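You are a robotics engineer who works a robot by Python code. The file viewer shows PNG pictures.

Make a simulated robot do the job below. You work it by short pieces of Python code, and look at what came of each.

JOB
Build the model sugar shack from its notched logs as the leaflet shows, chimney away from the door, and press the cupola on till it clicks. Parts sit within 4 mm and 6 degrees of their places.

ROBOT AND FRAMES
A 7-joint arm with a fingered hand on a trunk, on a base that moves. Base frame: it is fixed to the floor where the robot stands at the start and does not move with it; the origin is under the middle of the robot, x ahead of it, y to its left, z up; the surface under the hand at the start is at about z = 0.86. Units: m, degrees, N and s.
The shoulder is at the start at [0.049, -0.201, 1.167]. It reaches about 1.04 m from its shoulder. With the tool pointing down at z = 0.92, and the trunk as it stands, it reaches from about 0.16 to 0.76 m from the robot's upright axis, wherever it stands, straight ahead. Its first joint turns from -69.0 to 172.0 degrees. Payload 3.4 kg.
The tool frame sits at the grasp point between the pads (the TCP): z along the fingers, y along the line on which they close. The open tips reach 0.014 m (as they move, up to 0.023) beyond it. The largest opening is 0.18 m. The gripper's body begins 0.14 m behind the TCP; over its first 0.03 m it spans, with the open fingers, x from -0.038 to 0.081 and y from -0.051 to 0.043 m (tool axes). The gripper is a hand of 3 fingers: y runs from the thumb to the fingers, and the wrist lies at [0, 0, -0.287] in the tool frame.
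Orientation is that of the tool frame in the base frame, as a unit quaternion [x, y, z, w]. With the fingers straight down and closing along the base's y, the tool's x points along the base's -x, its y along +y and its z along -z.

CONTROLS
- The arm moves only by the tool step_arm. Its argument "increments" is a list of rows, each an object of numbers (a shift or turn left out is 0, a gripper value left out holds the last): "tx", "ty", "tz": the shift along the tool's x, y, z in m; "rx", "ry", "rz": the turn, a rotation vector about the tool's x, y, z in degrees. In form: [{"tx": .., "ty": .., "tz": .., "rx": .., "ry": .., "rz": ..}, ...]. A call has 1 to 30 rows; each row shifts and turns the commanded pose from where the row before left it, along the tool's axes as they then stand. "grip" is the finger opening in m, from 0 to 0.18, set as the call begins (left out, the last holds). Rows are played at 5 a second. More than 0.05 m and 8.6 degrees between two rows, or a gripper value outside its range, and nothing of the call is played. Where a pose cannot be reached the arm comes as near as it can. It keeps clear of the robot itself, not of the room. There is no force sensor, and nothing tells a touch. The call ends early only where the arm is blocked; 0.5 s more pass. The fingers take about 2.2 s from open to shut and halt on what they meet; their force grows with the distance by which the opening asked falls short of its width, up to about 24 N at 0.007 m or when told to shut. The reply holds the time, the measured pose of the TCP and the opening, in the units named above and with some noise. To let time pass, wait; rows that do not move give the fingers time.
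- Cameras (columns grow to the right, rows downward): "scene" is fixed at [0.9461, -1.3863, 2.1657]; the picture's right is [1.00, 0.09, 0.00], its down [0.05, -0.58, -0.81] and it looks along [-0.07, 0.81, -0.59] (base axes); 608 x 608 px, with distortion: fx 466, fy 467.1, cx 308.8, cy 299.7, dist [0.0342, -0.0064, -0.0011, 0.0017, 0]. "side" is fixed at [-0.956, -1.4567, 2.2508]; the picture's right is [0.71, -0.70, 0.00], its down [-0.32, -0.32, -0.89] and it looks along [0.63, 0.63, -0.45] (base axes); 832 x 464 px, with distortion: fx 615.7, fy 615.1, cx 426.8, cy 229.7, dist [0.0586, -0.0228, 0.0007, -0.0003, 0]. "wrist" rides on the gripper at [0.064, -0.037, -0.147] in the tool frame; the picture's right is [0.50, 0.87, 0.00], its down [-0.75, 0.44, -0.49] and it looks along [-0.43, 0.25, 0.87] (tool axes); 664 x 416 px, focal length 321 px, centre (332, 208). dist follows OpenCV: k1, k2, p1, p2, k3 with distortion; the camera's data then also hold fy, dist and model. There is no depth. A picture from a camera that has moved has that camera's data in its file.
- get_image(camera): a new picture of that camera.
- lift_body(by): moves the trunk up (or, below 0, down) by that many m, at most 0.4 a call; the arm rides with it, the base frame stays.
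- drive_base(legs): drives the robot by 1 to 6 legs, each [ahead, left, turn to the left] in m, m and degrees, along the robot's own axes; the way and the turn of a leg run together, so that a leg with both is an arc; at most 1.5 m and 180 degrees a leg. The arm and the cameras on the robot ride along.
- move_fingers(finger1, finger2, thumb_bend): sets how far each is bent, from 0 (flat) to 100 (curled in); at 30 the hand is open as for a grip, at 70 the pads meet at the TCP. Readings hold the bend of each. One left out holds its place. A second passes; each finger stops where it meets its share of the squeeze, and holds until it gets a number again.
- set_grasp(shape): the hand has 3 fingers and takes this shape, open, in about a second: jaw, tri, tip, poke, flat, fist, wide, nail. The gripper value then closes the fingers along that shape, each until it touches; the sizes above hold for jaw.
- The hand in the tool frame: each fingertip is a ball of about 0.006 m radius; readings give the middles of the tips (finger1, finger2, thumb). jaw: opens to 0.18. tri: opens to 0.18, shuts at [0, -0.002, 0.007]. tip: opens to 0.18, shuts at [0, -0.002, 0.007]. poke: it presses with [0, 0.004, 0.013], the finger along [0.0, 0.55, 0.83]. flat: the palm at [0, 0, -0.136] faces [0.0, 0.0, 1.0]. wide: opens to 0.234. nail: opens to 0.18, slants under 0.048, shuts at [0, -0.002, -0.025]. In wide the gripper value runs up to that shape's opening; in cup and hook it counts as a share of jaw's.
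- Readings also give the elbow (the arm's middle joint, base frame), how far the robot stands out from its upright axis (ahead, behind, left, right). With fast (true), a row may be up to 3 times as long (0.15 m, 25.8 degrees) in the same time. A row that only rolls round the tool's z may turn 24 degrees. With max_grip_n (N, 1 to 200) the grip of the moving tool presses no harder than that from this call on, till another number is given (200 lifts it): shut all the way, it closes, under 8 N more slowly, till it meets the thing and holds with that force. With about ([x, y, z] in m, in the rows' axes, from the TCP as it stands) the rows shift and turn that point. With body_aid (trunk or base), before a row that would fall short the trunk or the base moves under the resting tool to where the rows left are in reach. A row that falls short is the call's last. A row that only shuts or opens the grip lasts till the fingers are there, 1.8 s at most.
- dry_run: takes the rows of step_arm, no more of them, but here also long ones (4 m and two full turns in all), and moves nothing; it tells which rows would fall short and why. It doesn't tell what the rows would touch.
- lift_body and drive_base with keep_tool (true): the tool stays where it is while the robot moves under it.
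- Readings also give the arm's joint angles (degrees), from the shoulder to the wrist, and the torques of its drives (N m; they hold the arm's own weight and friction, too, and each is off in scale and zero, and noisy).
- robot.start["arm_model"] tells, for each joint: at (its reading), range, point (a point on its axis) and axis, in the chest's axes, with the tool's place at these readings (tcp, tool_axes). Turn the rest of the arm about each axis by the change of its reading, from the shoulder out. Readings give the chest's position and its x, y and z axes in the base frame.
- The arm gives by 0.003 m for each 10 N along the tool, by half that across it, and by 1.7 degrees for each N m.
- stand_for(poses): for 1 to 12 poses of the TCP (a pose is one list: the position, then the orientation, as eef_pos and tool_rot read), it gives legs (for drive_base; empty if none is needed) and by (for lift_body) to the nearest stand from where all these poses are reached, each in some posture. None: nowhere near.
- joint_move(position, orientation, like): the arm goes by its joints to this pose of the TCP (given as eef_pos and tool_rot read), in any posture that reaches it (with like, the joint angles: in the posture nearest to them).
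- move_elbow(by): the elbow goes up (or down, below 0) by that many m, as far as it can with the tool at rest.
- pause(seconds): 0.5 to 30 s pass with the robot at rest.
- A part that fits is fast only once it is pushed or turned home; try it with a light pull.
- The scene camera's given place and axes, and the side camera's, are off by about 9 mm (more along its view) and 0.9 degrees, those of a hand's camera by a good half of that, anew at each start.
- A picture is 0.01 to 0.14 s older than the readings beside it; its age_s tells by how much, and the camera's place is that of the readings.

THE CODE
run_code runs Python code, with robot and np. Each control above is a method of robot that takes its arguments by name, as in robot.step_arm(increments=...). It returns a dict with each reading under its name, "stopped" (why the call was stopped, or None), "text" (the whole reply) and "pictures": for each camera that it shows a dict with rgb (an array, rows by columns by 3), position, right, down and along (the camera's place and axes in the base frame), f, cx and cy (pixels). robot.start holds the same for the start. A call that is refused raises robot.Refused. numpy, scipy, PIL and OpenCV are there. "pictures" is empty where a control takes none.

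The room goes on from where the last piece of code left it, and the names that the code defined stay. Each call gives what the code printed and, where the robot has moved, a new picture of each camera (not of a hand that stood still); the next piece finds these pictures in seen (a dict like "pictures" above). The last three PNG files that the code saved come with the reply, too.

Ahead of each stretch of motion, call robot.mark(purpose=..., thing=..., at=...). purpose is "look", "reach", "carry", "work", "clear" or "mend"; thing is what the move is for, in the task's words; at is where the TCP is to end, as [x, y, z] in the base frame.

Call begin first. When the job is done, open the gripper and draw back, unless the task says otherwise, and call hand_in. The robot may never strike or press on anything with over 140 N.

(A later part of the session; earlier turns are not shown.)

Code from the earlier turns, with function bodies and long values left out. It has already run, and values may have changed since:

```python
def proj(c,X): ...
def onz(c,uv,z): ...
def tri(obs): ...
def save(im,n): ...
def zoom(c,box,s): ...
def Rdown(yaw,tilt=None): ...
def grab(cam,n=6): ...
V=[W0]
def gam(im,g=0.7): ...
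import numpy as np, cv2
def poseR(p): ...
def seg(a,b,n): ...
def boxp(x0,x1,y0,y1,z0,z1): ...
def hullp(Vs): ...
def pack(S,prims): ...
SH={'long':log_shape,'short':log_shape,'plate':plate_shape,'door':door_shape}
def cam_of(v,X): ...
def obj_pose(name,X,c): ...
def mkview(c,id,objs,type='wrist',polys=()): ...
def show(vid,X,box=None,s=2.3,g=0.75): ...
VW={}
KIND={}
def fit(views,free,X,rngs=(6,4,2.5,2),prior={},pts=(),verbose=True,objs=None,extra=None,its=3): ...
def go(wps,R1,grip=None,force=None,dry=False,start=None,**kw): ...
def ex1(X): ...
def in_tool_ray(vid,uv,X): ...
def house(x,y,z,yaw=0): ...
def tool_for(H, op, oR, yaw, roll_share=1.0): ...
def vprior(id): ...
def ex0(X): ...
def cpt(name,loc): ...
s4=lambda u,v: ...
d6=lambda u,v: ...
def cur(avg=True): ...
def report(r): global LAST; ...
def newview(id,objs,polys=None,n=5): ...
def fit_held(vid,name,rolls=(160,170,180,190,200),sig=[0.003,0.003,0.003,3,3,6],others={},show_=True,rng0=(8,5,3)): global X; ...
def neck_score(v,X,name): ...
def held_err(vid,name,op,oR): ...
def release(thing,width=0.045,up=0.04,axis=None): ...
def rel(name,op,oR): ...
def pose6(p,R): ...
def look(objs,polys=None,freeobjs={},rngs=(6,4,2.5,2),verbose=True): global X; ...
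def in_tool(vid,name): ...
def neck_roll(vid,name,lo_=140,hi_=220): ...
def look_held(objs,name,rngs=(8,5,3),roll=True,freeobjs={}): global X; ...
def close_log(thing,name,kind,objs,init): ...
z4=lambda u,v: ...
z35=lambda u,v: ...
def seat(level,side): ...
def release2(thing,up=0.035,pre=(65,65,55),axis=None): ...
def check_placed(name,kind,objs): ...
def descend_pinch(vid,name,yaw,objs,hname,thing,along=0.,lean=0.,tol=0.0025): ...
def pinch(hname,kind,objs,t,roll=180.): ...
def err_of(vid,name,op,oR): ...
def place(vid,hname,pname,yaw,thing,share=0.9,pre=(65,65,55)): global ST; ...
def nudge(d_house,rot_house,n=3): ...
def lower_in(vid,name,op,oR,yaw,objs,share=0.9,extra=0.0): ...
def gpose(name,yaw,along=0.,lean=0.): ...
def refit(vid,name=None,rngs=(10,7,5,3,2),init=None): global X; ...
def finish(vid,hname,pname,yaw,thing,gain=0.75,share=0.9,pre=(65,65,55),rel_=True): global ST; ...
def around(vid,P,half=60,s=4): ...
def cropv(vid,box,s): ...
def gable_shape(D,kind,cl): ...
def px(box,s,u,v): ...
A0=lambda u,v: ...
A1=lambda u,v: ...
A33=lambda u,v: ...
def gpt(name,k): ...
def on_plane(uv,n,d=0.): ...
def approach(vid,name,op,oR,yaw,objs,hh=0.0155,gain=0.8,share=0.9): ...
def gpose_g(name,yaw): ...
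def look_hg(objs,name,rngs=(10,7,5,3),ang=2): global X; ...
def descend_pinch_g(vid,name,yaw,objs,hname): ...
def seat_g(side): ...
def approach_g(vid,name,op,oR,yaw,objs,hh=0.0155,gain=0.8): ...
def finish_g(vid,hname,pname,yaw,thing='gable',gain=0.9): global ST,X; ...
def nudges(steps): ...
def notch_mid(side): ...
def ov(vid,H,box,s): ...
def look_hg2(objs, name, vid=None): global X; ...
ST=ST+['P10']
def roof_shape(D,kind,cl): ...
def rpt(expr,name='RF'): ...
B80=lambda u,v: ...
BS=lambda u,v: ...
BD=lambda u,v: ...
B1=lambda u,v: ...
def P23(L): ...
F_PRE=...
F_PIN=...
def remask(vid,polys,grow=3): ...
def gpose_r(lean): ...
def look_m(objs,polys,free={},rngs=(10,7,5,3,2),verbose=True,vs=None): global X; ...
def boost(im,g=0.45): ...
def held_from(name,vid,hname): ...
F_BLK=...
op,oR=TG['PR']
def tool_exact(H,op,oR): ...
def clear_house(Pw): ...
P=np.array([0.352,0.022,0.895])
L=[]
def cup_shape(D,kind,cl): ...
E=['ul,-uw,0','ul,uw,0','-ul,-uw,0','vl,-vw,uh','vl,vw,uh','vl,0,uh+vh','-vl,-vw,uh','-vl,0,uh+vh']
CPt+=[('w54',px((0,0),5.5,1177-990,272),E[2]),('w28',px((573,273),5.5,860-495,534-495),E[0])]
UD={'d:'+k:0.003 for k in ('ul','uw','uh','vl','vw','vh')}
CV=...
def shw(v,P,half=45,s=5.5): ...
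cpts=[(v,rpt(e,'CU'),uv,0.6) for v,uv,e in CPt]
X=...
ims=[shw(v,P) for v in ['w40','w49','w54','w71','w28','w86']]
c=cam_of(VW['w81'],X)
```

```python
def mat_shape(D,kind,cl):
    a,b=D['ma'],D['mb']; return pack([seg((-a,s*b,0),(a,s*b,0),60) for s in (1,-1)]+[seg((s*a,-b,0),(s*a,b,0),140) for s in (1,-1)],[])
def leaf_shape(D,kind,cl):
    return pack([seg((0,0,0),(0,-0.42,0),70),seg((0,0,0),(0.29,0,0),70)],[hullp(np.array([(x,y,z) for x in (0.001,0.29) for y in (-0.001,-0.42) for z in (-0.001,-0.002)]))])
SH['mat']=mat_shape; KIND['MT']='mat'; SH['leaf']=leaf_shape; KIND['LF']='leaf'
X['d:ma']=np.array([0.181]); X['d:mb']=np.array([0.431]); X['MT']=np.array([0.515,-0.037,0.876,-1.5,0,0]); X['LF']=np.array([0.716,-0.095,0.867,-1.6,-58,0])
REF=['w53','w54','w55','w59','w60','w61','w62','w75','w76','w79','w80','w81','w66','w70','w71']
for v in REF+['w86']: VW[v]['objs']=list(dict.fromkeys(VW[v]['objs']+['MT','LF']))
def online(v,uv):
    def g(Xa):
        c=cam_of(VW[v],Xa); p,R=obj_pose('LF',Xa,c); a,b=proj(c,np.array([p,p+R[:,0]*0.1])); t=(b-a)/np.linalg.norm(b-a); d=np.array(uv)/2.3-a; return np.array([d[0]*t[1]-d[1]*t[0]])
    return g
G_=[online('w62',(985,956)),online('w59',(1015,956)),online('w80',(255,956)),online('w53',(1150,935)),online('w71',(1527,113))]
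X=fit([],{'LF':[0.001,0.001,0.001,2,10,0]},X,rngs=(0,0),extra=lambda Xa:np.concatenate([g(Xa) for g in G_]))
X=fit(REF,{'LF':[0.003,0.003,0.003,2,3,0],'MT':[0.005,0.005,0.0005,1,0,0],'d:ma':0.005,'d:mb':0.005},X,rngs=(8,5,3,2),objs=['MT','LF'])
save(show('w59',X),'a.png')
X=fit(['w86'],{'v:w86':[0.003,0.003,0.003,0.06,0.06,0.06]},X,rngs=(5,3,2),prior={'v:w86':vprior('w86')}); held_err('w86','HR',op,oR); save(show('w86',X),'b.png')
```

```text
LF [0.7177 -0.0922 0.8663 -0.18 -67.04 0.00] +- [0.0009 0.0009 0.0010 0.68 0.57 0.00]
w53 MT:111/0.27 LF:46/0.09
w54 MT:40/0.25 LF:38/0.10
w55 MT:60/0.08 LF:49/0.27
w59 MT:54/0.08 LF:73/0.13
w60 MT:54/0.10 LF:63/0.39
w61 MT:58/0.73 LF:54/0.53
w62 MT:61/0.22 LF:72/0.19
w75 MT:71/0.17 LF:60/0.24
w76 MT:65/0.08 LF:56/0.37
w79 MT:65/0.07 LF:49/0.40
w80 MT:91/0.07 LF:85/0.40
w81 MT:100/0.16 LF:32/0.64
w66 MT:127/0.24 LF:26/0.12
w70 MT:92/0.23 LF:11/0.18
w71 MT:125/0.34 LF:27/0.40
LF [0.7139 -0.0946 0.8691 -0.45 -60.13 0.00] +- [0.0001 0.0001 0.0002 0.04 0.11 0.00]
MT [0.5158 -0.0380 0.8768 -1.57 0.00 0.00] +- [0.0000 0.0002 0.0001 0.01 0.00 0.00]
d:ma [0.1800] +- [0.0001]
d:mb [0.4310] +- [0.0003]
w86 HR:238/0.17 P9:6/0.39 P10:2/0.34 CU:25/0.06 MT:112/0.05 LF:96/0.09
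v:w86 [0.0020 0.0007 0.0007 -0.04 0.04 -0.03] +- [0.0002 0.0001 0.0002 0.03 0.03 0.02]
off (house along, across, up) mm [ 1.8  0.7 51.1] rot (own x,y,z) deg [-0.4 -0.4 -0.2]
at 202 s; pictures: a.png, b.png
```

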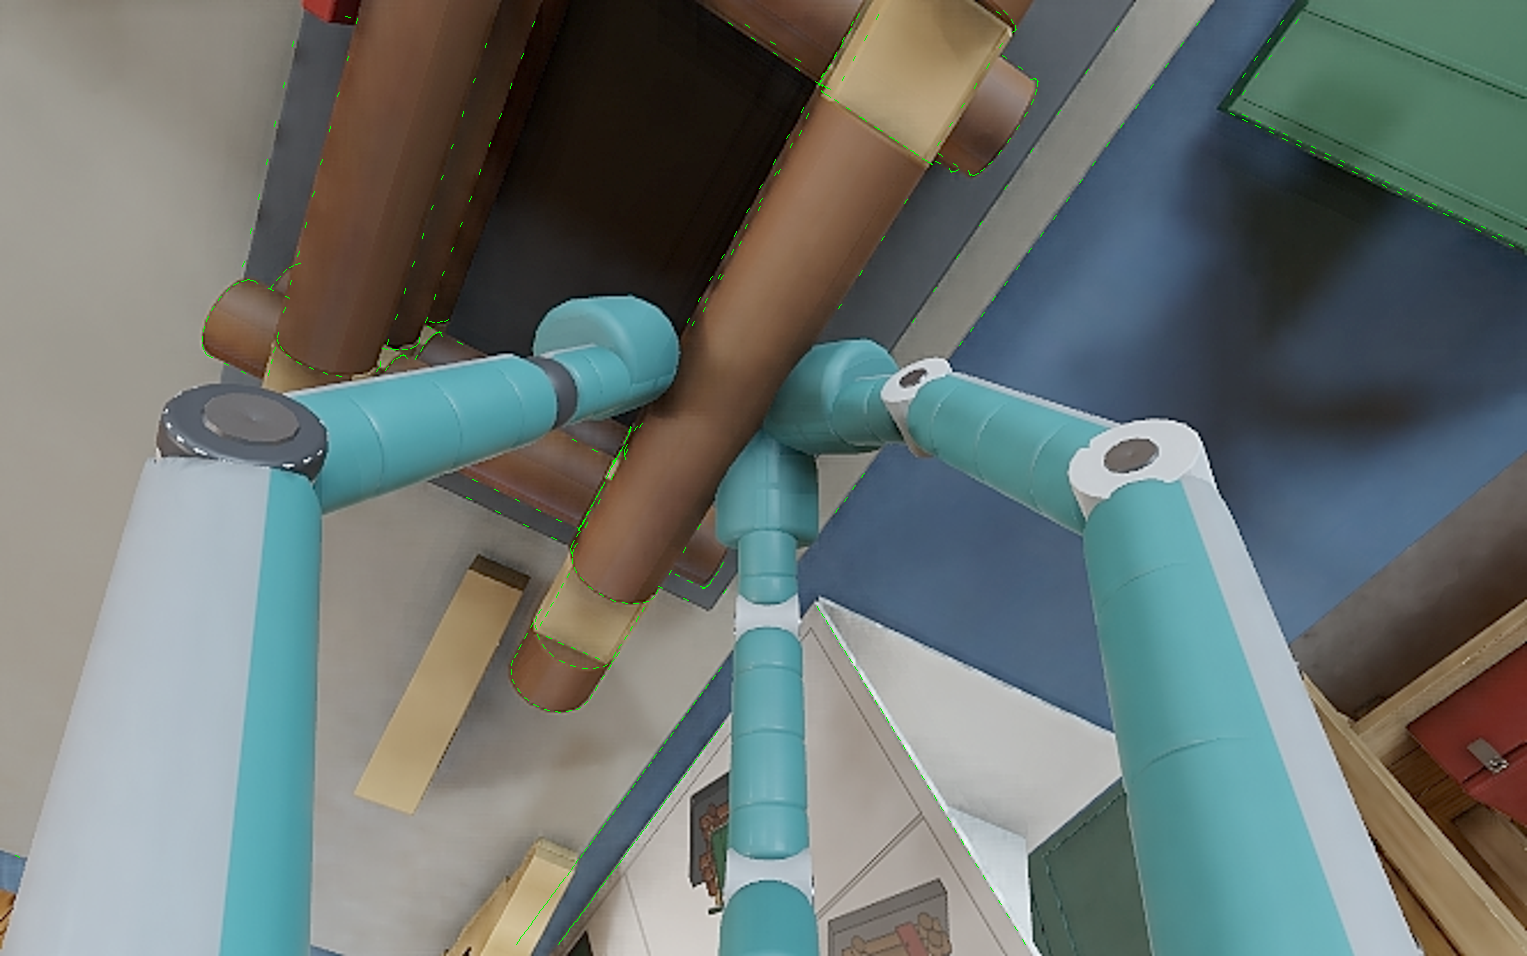

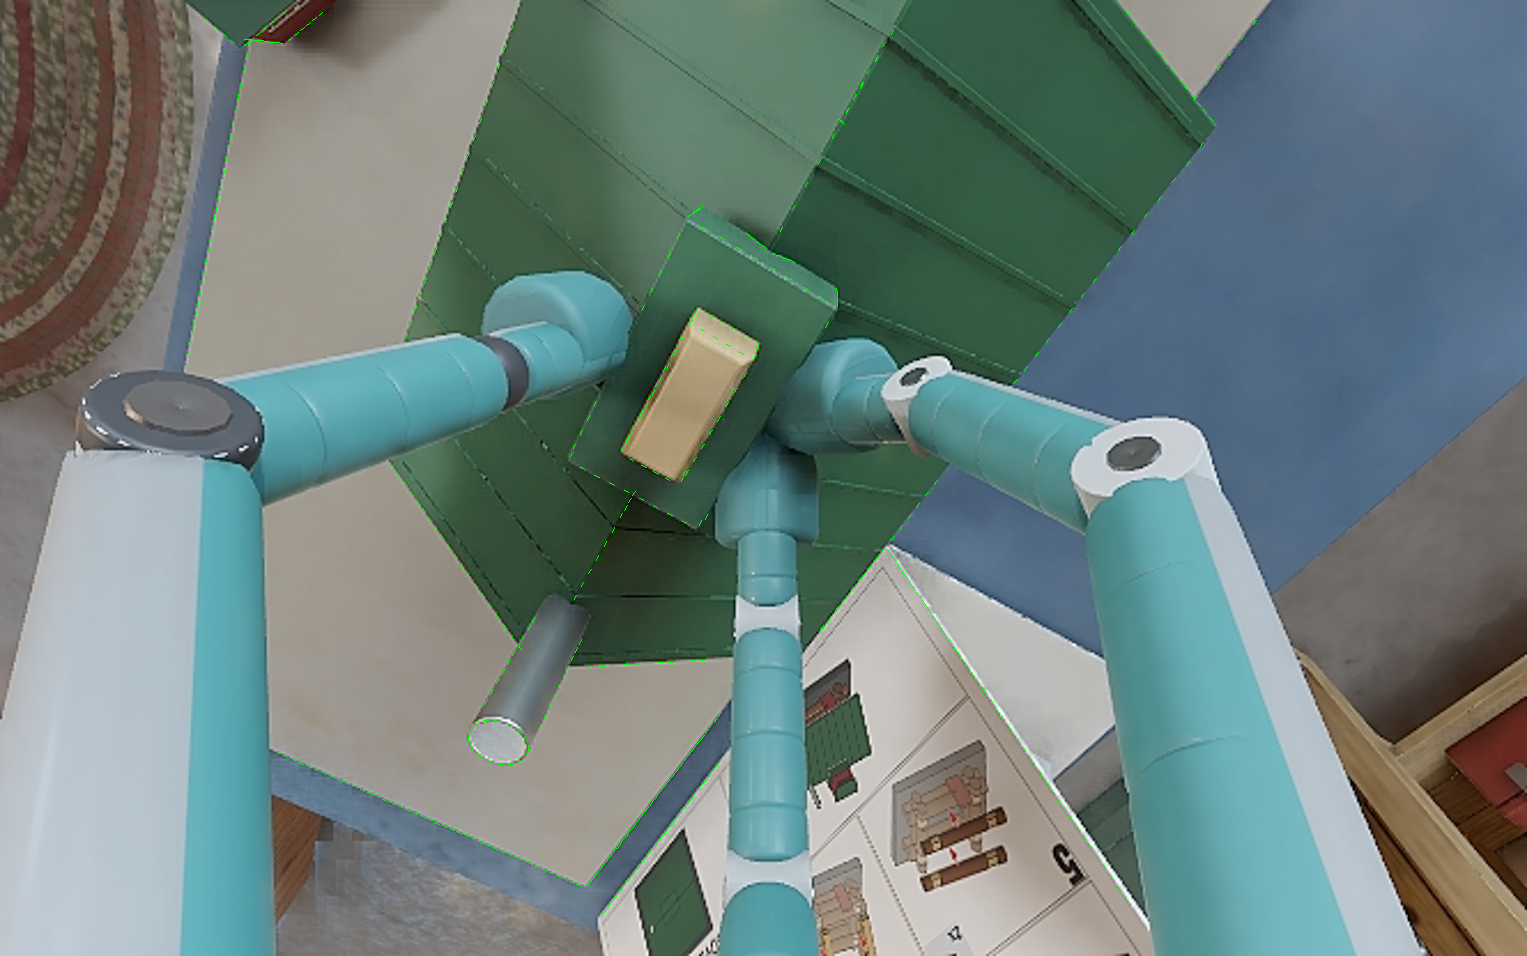

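```python
sc=grab('scene',20); sd=grab('side',20)
def fixed_views(tag,sc,sd,objs,ms=(),md=()):
    mkview(sc,'s'+tag,objs,type='scene'); remask('s'+tag,ms,0); mkview(sd,'d'+tag,objs,type='side'); remask('d'+tag,md,0)
c=cam_of(VW['w86'],X); X['PR']=pose6(*obj_pose('HR',X,c)); KIND['PR']='roof'; P0=X['PR'].copy()
cz=lambda L,o,s:[[(o[0]+(u-o[2])/s,o[1]+v/s) for u,v in pl] for pl in L]
fixed_views('4',sc,sd,ST+['PR'],cz([[(160,0),(215,0),(275,200),(210,205)],[(330,250),(335,100),(370,0),(460,0),(400,240)]],(215,295,0),9),cz([[(675,0),(1260,0),(1260,50),(1165,180),(1040,245),(740,280),(675,250)]],(395,230,675),9))
Xf=fit(['s4','d4'],{'PR':[0.005,0.005,0.005,0.05,0.05,0.05],'cam:scene':[0.003,0.003,0.003,0,0,0],'cam:side':[0.003,0.003,0.003,0,0,0]},X,rngs=(2,1.5,1.5)); print('fixed - wrist mm',np.round((Xf['PR']-P0)[:3]*1000,1))
box=(445,252,475,277); im=gam(zoom(sd,box,28)).copy(); c=cam_of(VW['d4'],Xf); Rr=poseR(Xf['PR'])
for x_,col in ((0.105,(255,0,0)),(0.095,(255,0,255)),(0.084,(255,255,0))):
    for z_ in (-0.0072,-0.015,-0.02,-0.03):
        u=(proj(c,np.array([Xf['PR'][:3]+Rr@[x_,0,z_]]))[0]-box[:2]+0.5)*28; cv2.circle(im,tuple(np.round(u).astype(int)),3,col,-1)
save(im,'a.png'); save(np.hstack([show('s4',Xf,(215,295,290,385),9),show('d4',Xf,(395,230,485,320),9)]),'b.png')
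```

```text
s4 F:13/0.26 B:12/0.66 plate:45/0.18 P1:7/0.43 P2:20/0.38 P3:20/0.43 P4:17/0.56 P5:4/0.34 P6:23/0.44 P7:26/0.17 P8:27/0.33 P10:93/0.18 PR:160/0.15
d4 F:10/1.09 B:10/0.85 plate:77/0.29 door:15/0.42 P1:24/0.24 P2:40/0.26 P3:21/0.80 P4:26/0.26 P5:22/0.35 P6:27/0.59 P7:36/0.29 P8:32/0.19 P9:11/0.11 P10:88/0.28 PR:51/0.26
PR [0.5758 0.0238 1.0725 -91.21 -0.43 -0.37] +- [0.0006 0.0011 0.0009 0.05 0.05 0.05]
cam:scene [0.0043 0.0023 0.0096 0.46 0.05 0.78] +- [0.0008 0.0020 0.0018 0.00 0.00 0.00]
cam:side [-0.0042 -0.0174 0.0132 -0.65 -0.45 0.65] +- [0.0018 0.0017 0.0016 0.00 0.00 0.00]
fixed - wrist mm [ 0.  -0.4  1.1]
at 202 s; pictures: a.png, b.png
```

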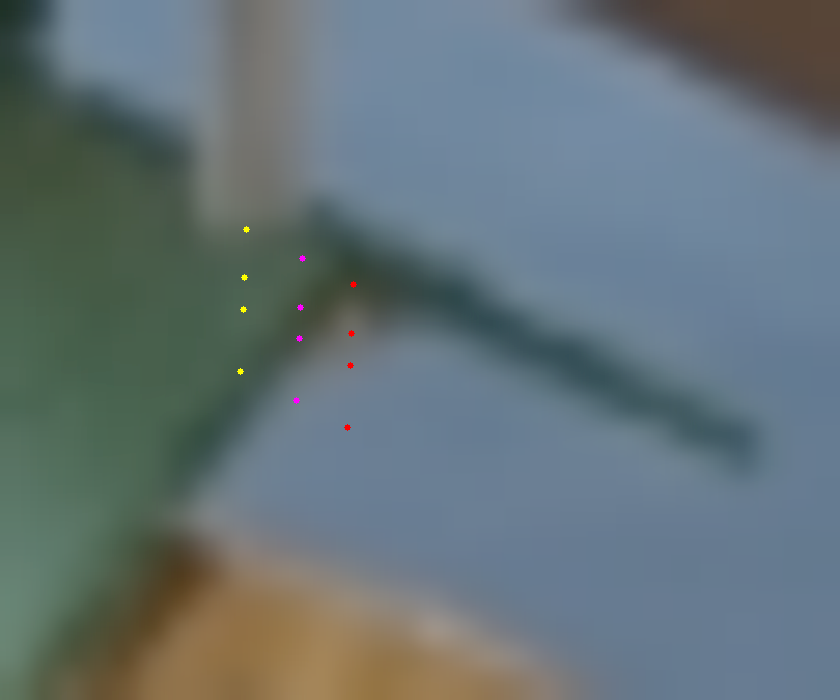

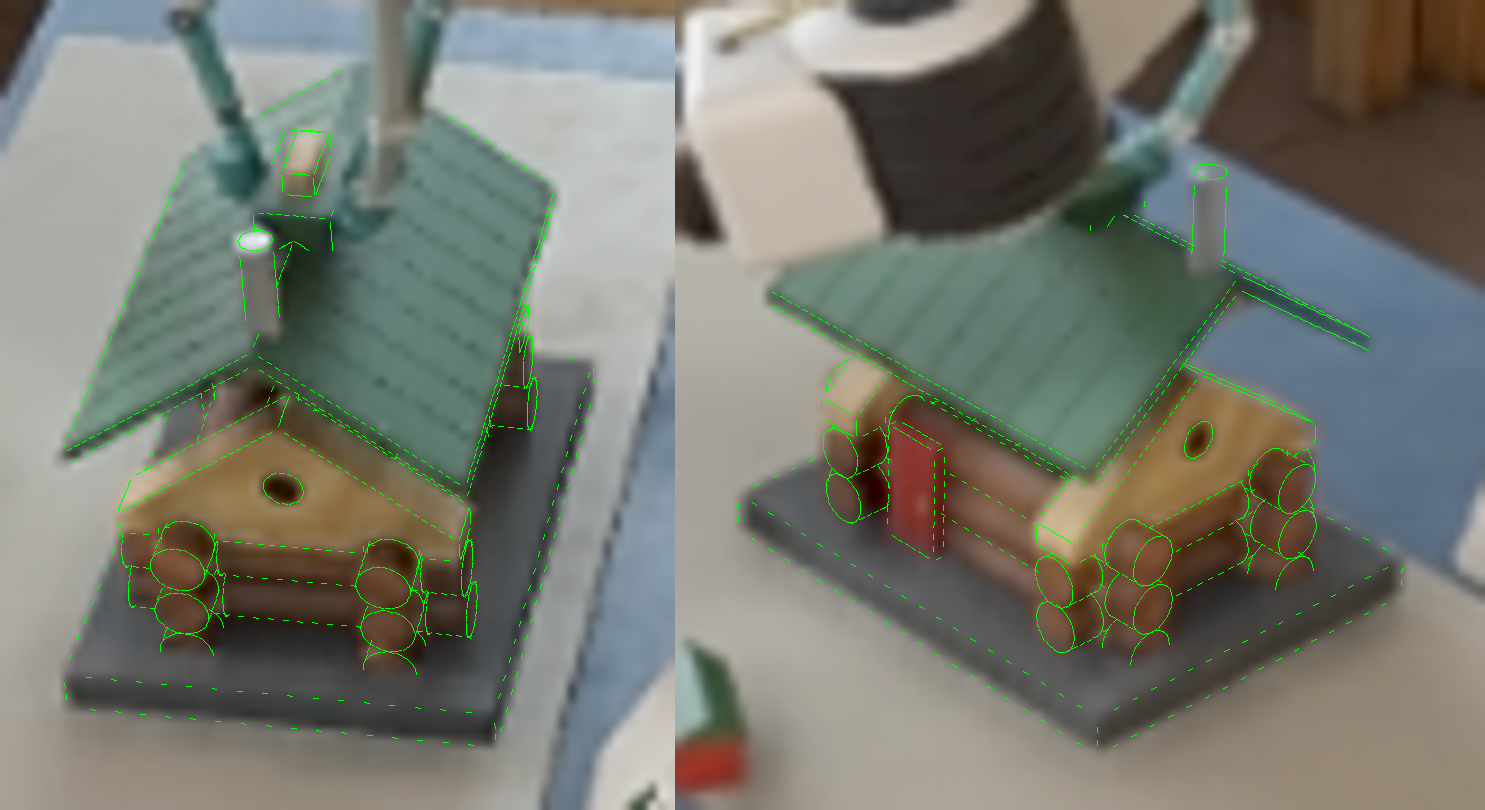

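```python
LM=['CU','MT','LF']
def look_r(hn='HR',polys=None):
    return look_m([hn]+LM,polys or F_BLK,free={hn:[0.002,0.002,0.002,1,1,1]},rngs=(6,4,3,2))
def sink(vid,hn,op,oR,hh,gain=0.8,vmax=0.008):
    cp,cRr=cam_of(VW[vid],X)['tool']; hp,_=obj_pose(hn,X,cam_of(VW[vid],X)); d=op-hp; d[:2]*=gain; h=-d[2]-hh
    return go([cp+[d[0],d[1],-h*0.4],cp+[d[0],d[1],-h]],cRr,start=(cp,cRr),vmax=vmax,v0=0.004,v1=0.0025,acc=0.0015)
sink('w86','HR',op,oR,0.021)
vid=look_r(); held_err(vid,'HR',op,oR); save(show(vid,X),'a.png')
```

```text
6 rows
t 204.0 stopped None tcp [0.5948 0.019  1.0484] yaw -91.64 tilt [-0.2  5.6] grip 0.0271
  tips [[0.005, 0.0026, 0.0058], [-0.0044, 0.0031, 0.0059], [-0.0001, -0.0381, 0.008]] q [118.6, 50.4, -101.6, 76.5, -75.1, 104.7, -152.2] tau [21.33, -4.06, 10.3, -1.48, 1.25, -0.08, 0.09]
w87 HR:239/0.15 CU:18/0.15 MT:108/0.10 LF:92/0.09
v:w87 [0.0005 0.0016 0.0011 0.10 -0.00 0.02] +- [0.0002 0.0001 0.0002 0.03 0.04 0.03]
HR [0.0020 -0.0181 0.0099 -180.36 0.23 -174.81] +- [0.0001 0.0000 0.0001 0.04 0.05 0.04]
off (house along, across, up) mm [ 0.1 -0.1 20.1] rot (own x,y,z) deg [-0.4 -0.5 -0.2]
at 204 s; pictures: scene, wrist, side, a.png
```

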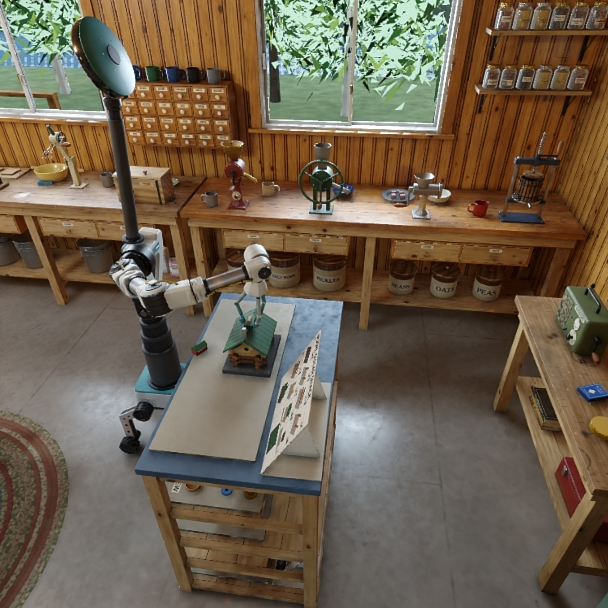

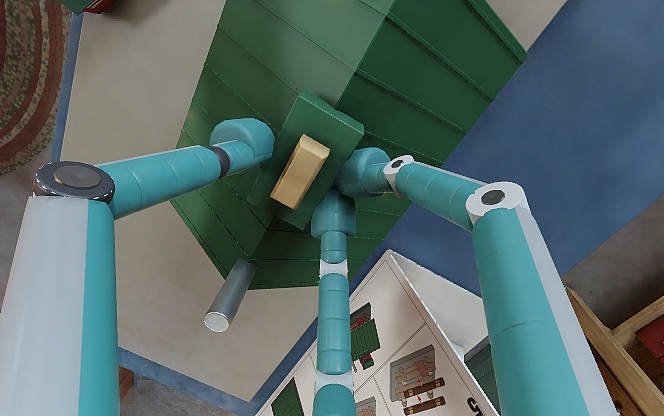

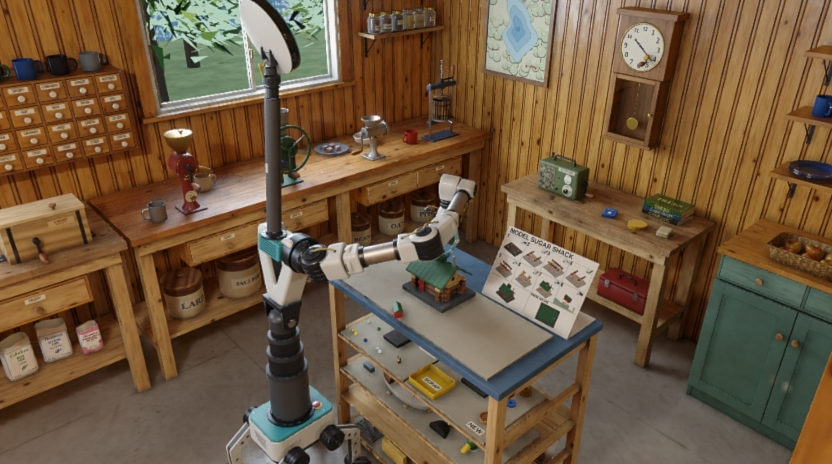

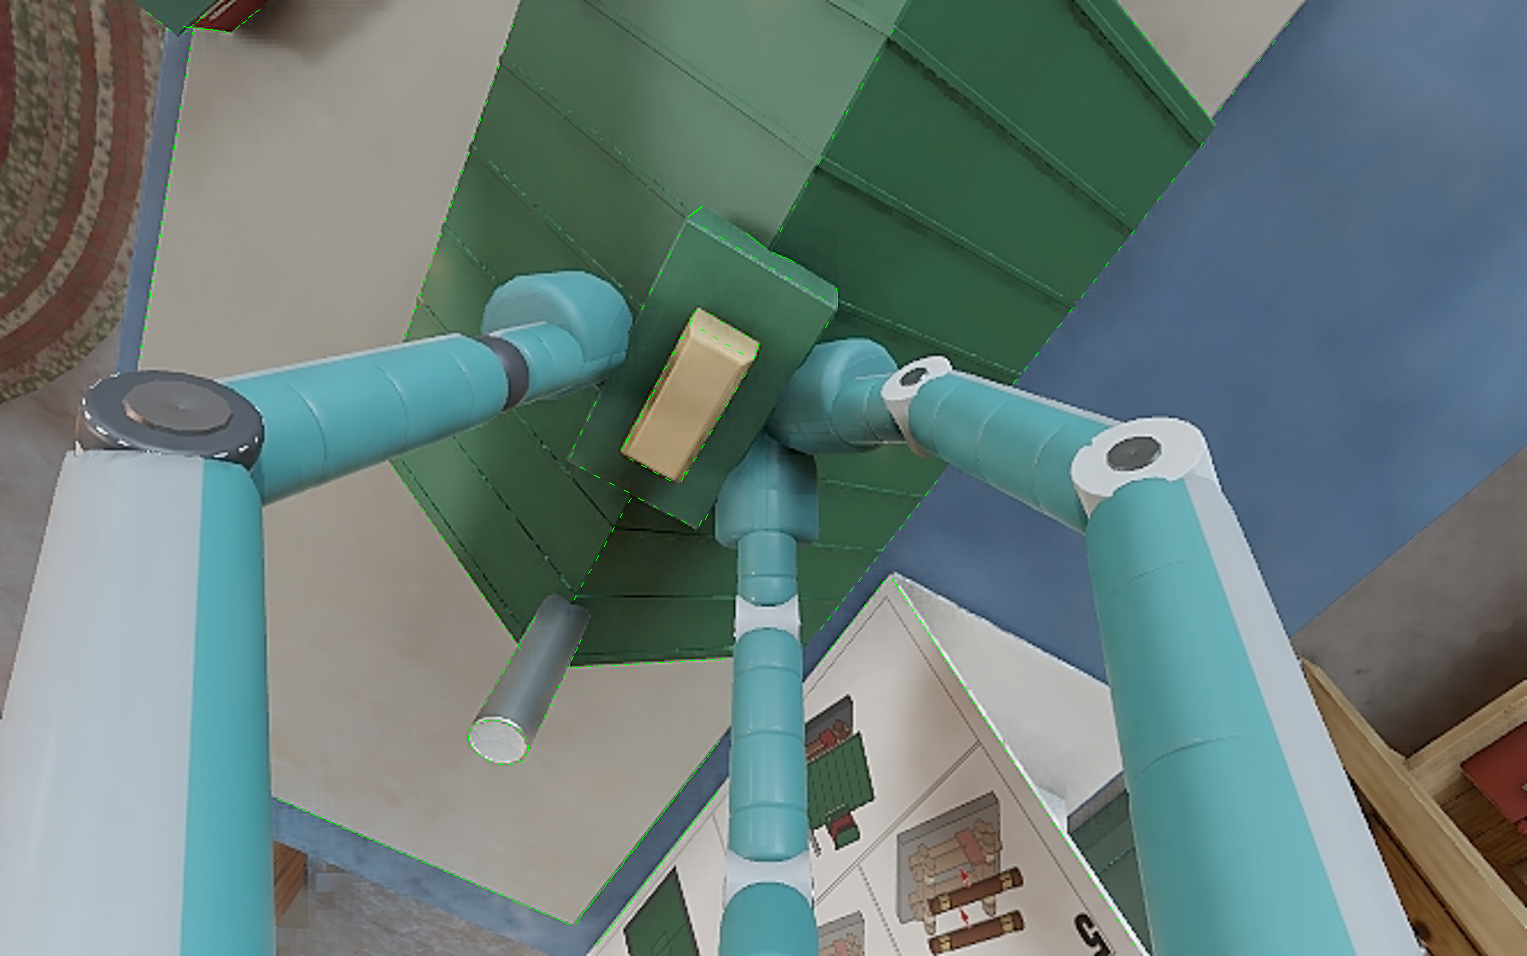

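```python
sink(vid,'HR',op,oR,0.009,gain=0.5,vmax=0.004)
vid=look_r(); held_err(vid,'HR',op,oR); hp,hR=obj_pose('HR',X,cam_of(VW[vid],X))
if hp[2]-op[2]<0.0105 and abs(X['HR'][4]-0.23)<0.6:
    sink(vid,'HR',op,oR,-0.0005,gain=0.5,vmax=0.004); vid=look_r(); held_err(vid,'HR',op,oR)
save(show(vid,X),'a.png')
sc=grab('scene',12); sd=grab('side',12)
save(np.hstack([gam(zoom(sc,(215,295,290,385),9)),gam(zoom(sd,(395,230,485,320),9))]),'b.png')
```

```text
3 rows
t 205.0 stopped None tcp [0.5941 0.0191 1.0367] yaw -91.61 tilt [0.04 5.57] grip 0.0271
  tips [[0.005, 0.0026, 0.0058], [-0.0044, 0.0031, 0.0059], [-0.0001, -0.0381, 0.008]] q [117.7, 50.9, -101.7, 77.2, -75.6, 103.7, -152.0] tau [21.33, -4.37, 10.27, -1.85, 1.33, -0.04, 0.03]
w88 HR:231/0.14 CU:15/0.17 MT:131/0.10 LF:86/0.08
v:w88 [0.0009 -0.0001 0.0005 -0.10 -0.00 0.00] +- [0.0002 0.0001 0.0002 0.03 0.04 0.02]
HR [0.0020 -0.0181 0.0100 -180.39 0.26 -174.83] +- [0.0001 0.0000 0.0001 0.05 0.05 0.04]
off (house along, across, up) mm [-0.9  0.1  9. ] rot (own x,y,z) deg [-0.4 -0.4 -0.2]
3 rows
t 205.9 stopped None tcp [0.5947 0.0218 1.0273] yaw -91.68 tilt [-0.03  5.65] grip 0.0271
  tips [[0.005, 0.0026, 0.0058], [-0.0044, 0.0031, 0.0059], [-0.0001, -0.0381, 0.008]] q [116.9, 51.0, -101.7, 77.8, -75.8, 102.8, -151.6] tau [21.14, -3.8, 10.15, -1.2, 1.3, -0.07, 0.09]
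w89 HR:233/0.15 CU:16/0.09 MT:132/0.07 LF:80/0.11
v:w89 [0.0019 -0.0008 0.0008 -0.03 -0.02 0.04] +- [0.0002 0.0001 0.0002 0.03 0.04 0.02]
HR [0.0020 -0.0181 0.0099 -180.39 0.15 -174.84] +- [0.0001 0.0000 0.0001 0.04 0.05 0.04]
off (house along, across, up) mm [ 1.1 -0.5 -0.2] rot (own x,y,z) deg [-0.5 -0.3 -0.2]
at 206 s; pictures: scene, wrist, side, a.png, b.png
```

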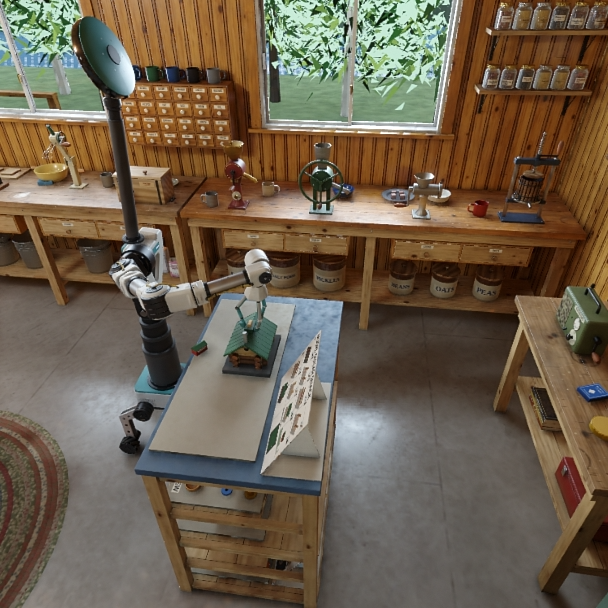

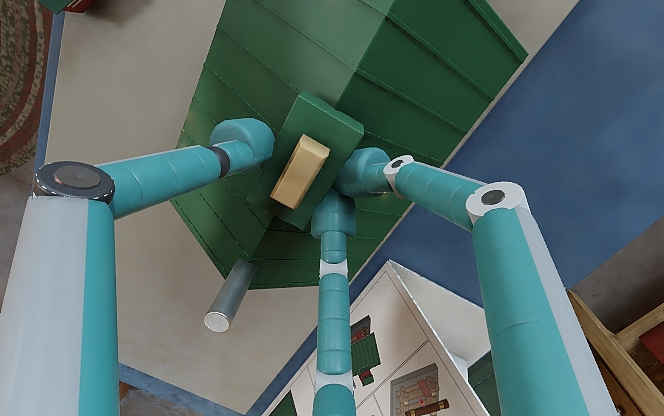

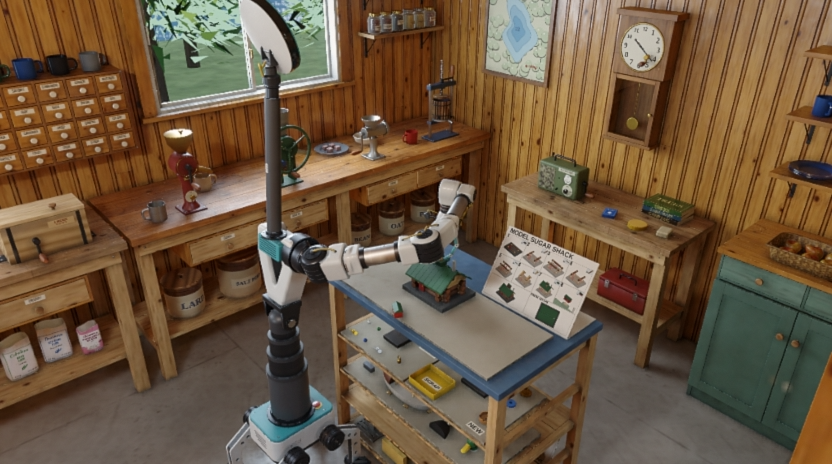

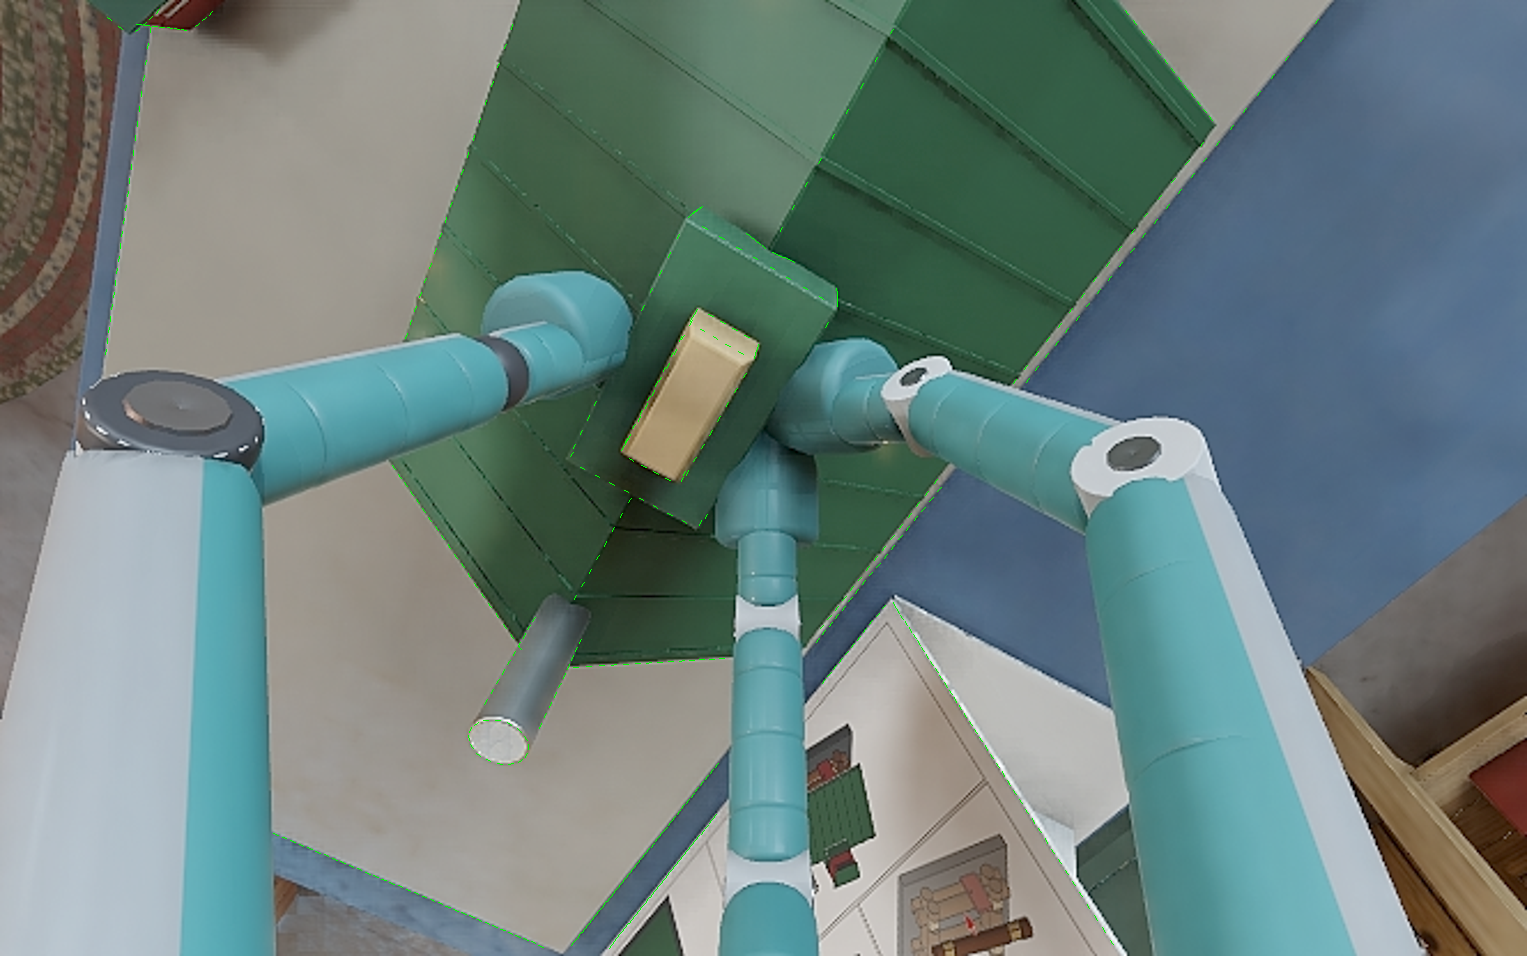

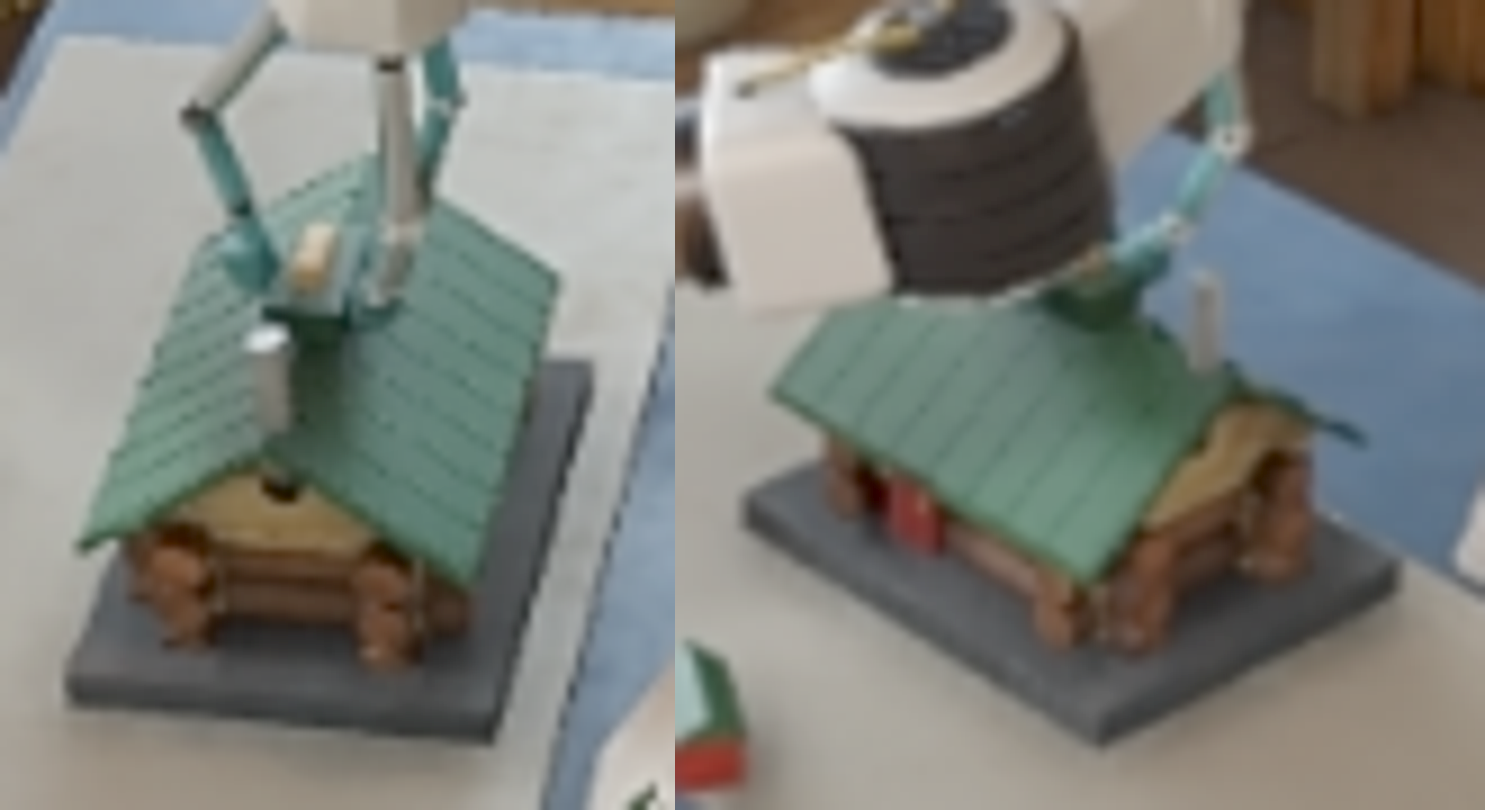

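```python
nudges([((-0.0013,0.0002,-0.0005),(0,0,0),1),((-0.0002,0,-0.0013),(0,0,0),1)])
vid=look_r(); held_err(vid,'HR',op,oR)
```

```text
t 206.5 stopped None tcp [0.5933 0.0189 1.0273] yaw -91.65 tilt [0.04 5.46] grip 0.0271
  tips [[0.005, 0.0026, 0.0058], [-0.0044, 0.0031, 0.0059], [-0.0001, -0.0381, 0.008]] q [116.9, 51.3, -101.7, 78.0, -75.9, 102.7, -151.7] tau [19.38, -3.38, 8.94, -0.98, 1.0, 0.28, 0.06]
w90 HR:220/0.14 CU:15/0.15 MT:124/0.07 LF:80/0.08
v:w90 [0.0017 0.0011 0.0007 -0.04 0.03 0.07] +- [0.0002 0.0001 0.0002 0.03 0.04 0.02]
HR [0.0020 -0.0181 0.0099 -180.55 0.10 -174.50] +- [0.0001 0.0000 0.0001 0.04 0.05 0.04]
off (house along, across, up) mm [ 0.5  0.3 -0.7] rot (own x,y,z) deg [ 0.  -0.2  0. ]
at 206 s; pictures: scene, wrist, side
```

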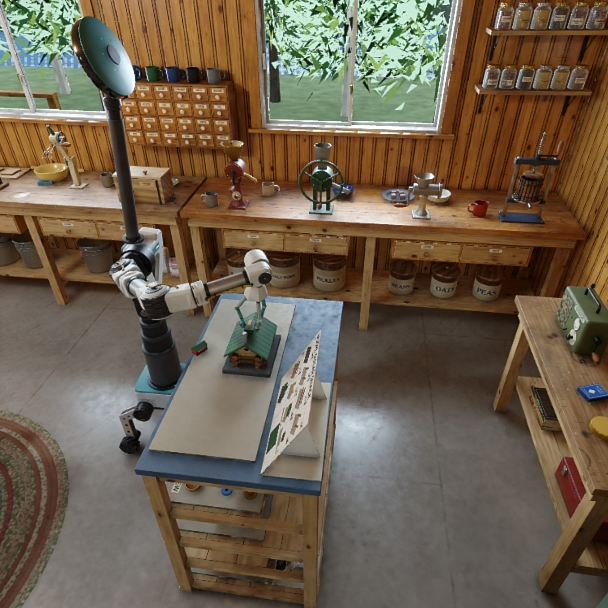

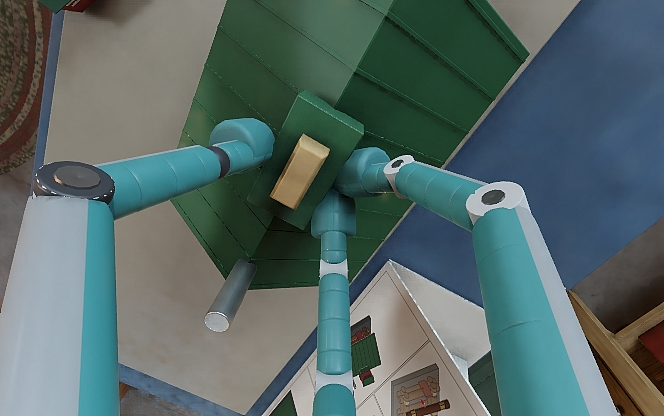

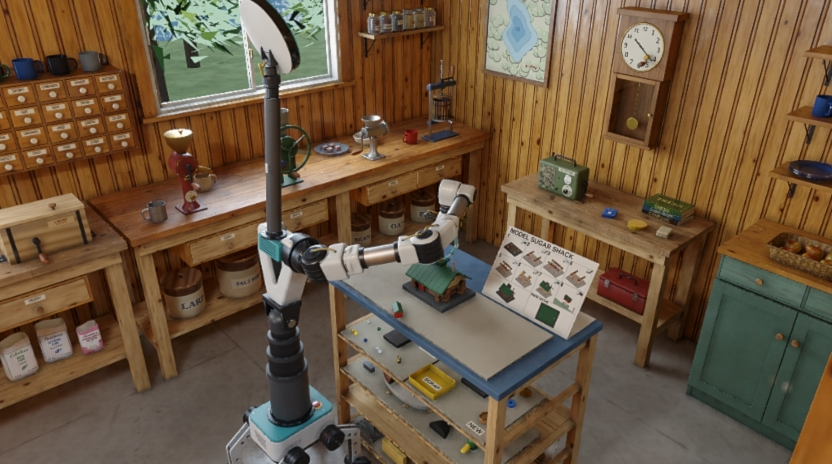

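```python
c=cam_of(VW[vid],X); X['PR']=pose6(*obj_pose('HR',X,c)); P0=X['PR'].copy()
release2('roof',up=0.045,pre=(62,62,51),axis=[0,0,1])
F_PRE2=[F_PRE[0],[(u+5,v) for u,v in F_PRE[1]],[(u,v+3) for u,v in F_PRE[2]],F_PRE[1]]
vid=look_m(['PR']+LM,F_PRE2,free={'PR':[0.002,0.002,0.002,1,1,1]},rngs=(6,4,3,2)); rel('PR',op,oR); save(show(vid,X),'a.png')
```

```text
t 209.1 stopped None tcp [0.5939 0.0177 1.0715] yaw -91.65 tilt [0.04 5.56] grip 0.0506
  tips [[0.0208, 0.0119, 0.0061], [-0.0202, 0.0123, 0.0064], [-0.0005, -0.0495, 0.0081]] q [121.5, 49.6, -102.4, 74.7, -73.7, 106.7, -153.0] tau [21.5, -5.08, 9.47, -1.86, 1.16, -0.04, 0.11]
w91 PR:251/0.19 CU:19/0.13 MT:149/0.05 LF:100/0.10
v:w91 [0.0023 0.0015 0.0002 0.01 -0.00 0.06] +- [0.0002 0.0002 0.0002 0.03 0.04 0.02]
PR [0.5758 0.0226 1.0193 -91.27 -0.20 0.01] +- [0.0002 0.0002 0.0002 0.06 0.08 0.07]
PR off mm [ 0.2  0.6 -1.1] rot deg [ 0.  -0.2 -0.2]
at 209 s; pictures: scene, wrist, side, a.png
```

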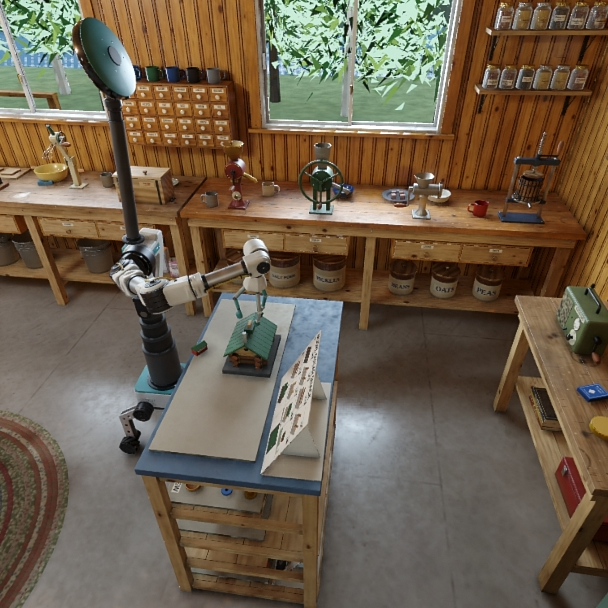

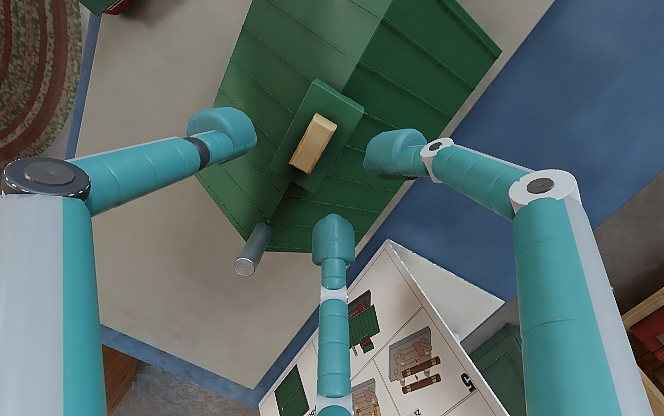

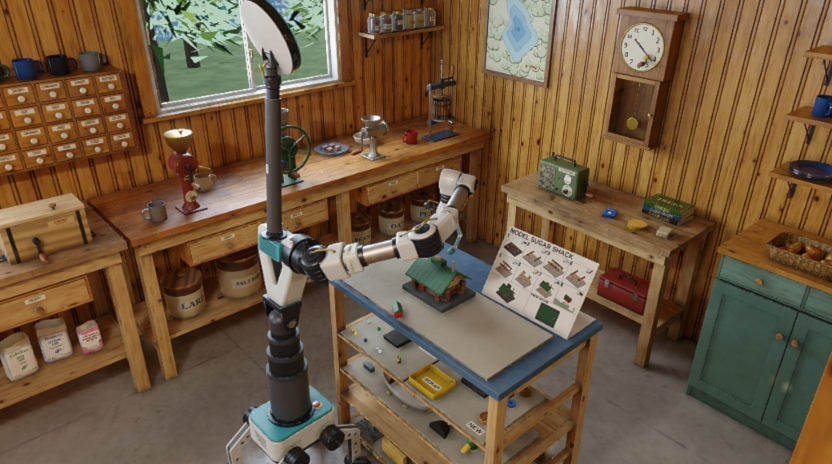

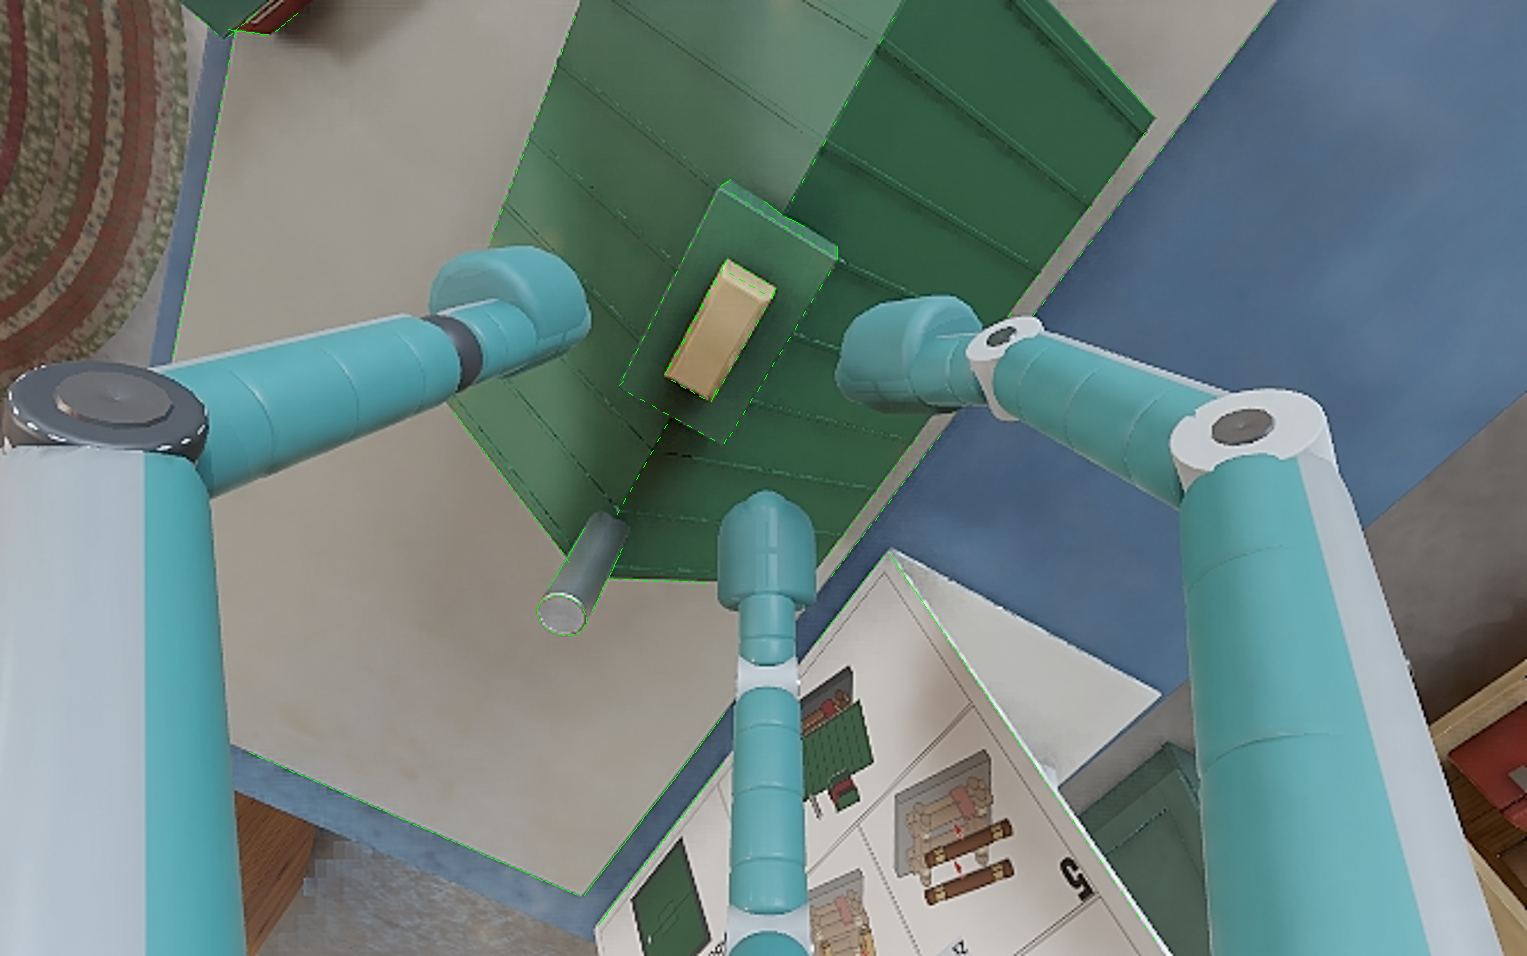

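```python
F_PRE2=[F_PRE[0]]+P23([[(833,375),(843,325),(880,300),(950,293),(980,315),(1035,312),(1048,335),(1230,390),(1290,387),(1325,410),(1340,470),(1415,660),(1510,956),(1222,956),(1180,510),(1005,420),(975,410),(920,416),(858,408)],[(716,535),(735,500),(767,487),(803,505),(820,545),(818,608),(800,615),(815,956),(720,956),(735,615),(716,605)]])
CZ=0.0125; CY=-0.0168
def gpose_c():
    o=X['CU']; R=Rdown(o[3]+180); return o[:3]+[0,0,CZ]-R@[0,CY,0.007],R
gp,gR=gpose_c(); p,R=cur(); off=np.array([-0.002,0.0,0])
robot.mark(purpose='reach',thing='cupola',at=gp.tolist())
r=go([[0.53,0.017,1.078],[0.40,0.014,1.03],gp+off+[0,0,0.07],gp+off+[0,0,0.04]],gR,rw=(0.1,0.85),v0=0.01,v1=0.006,acc=0.005)
vid=look_m(['CU','MT','plate','PR'],F_PRE2,rngs=(12,8,5,3,2)); in_tool(vid,'CU'); save(show(vid,X),'a.png'); save(gam(zoom(V[-1],(240,70,400,230),6)),'b.png')
```

```text
13 rows
t 212.9 stopped None tcp [0.3656 0.0134 0.9355] yaw -122.92 tilt [-0.26 -0.  ] grip 0.0506
  tips [[0.0208, 0.0119, 0.0061], [-0.0202, 0.0123, 0.0064], [-0.0005, -0.0495, 0.0081]] q [117.9, 82.9, -103.7, 129.1, -82.8, 95.3, -100.8] tau [9.07, -5.75, 8.18, -1.32, 1.01, -0.19, 0.01]
w92 CU:75/0.48 MT:48/0.15 plate:26/1.10 PR:26/0.32
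v:w92 [0.0017 -0.0004 -0.0010 0.00 0.01 0.03] +- [0.0001 0.0001 0.0001 0.06 0.05 0.03]
CU in tool [ 0.0013 -0.0166  0.0567] yaw 0.1
at 213 s; pictures: scene, wrist, side, a.png, b.png
```

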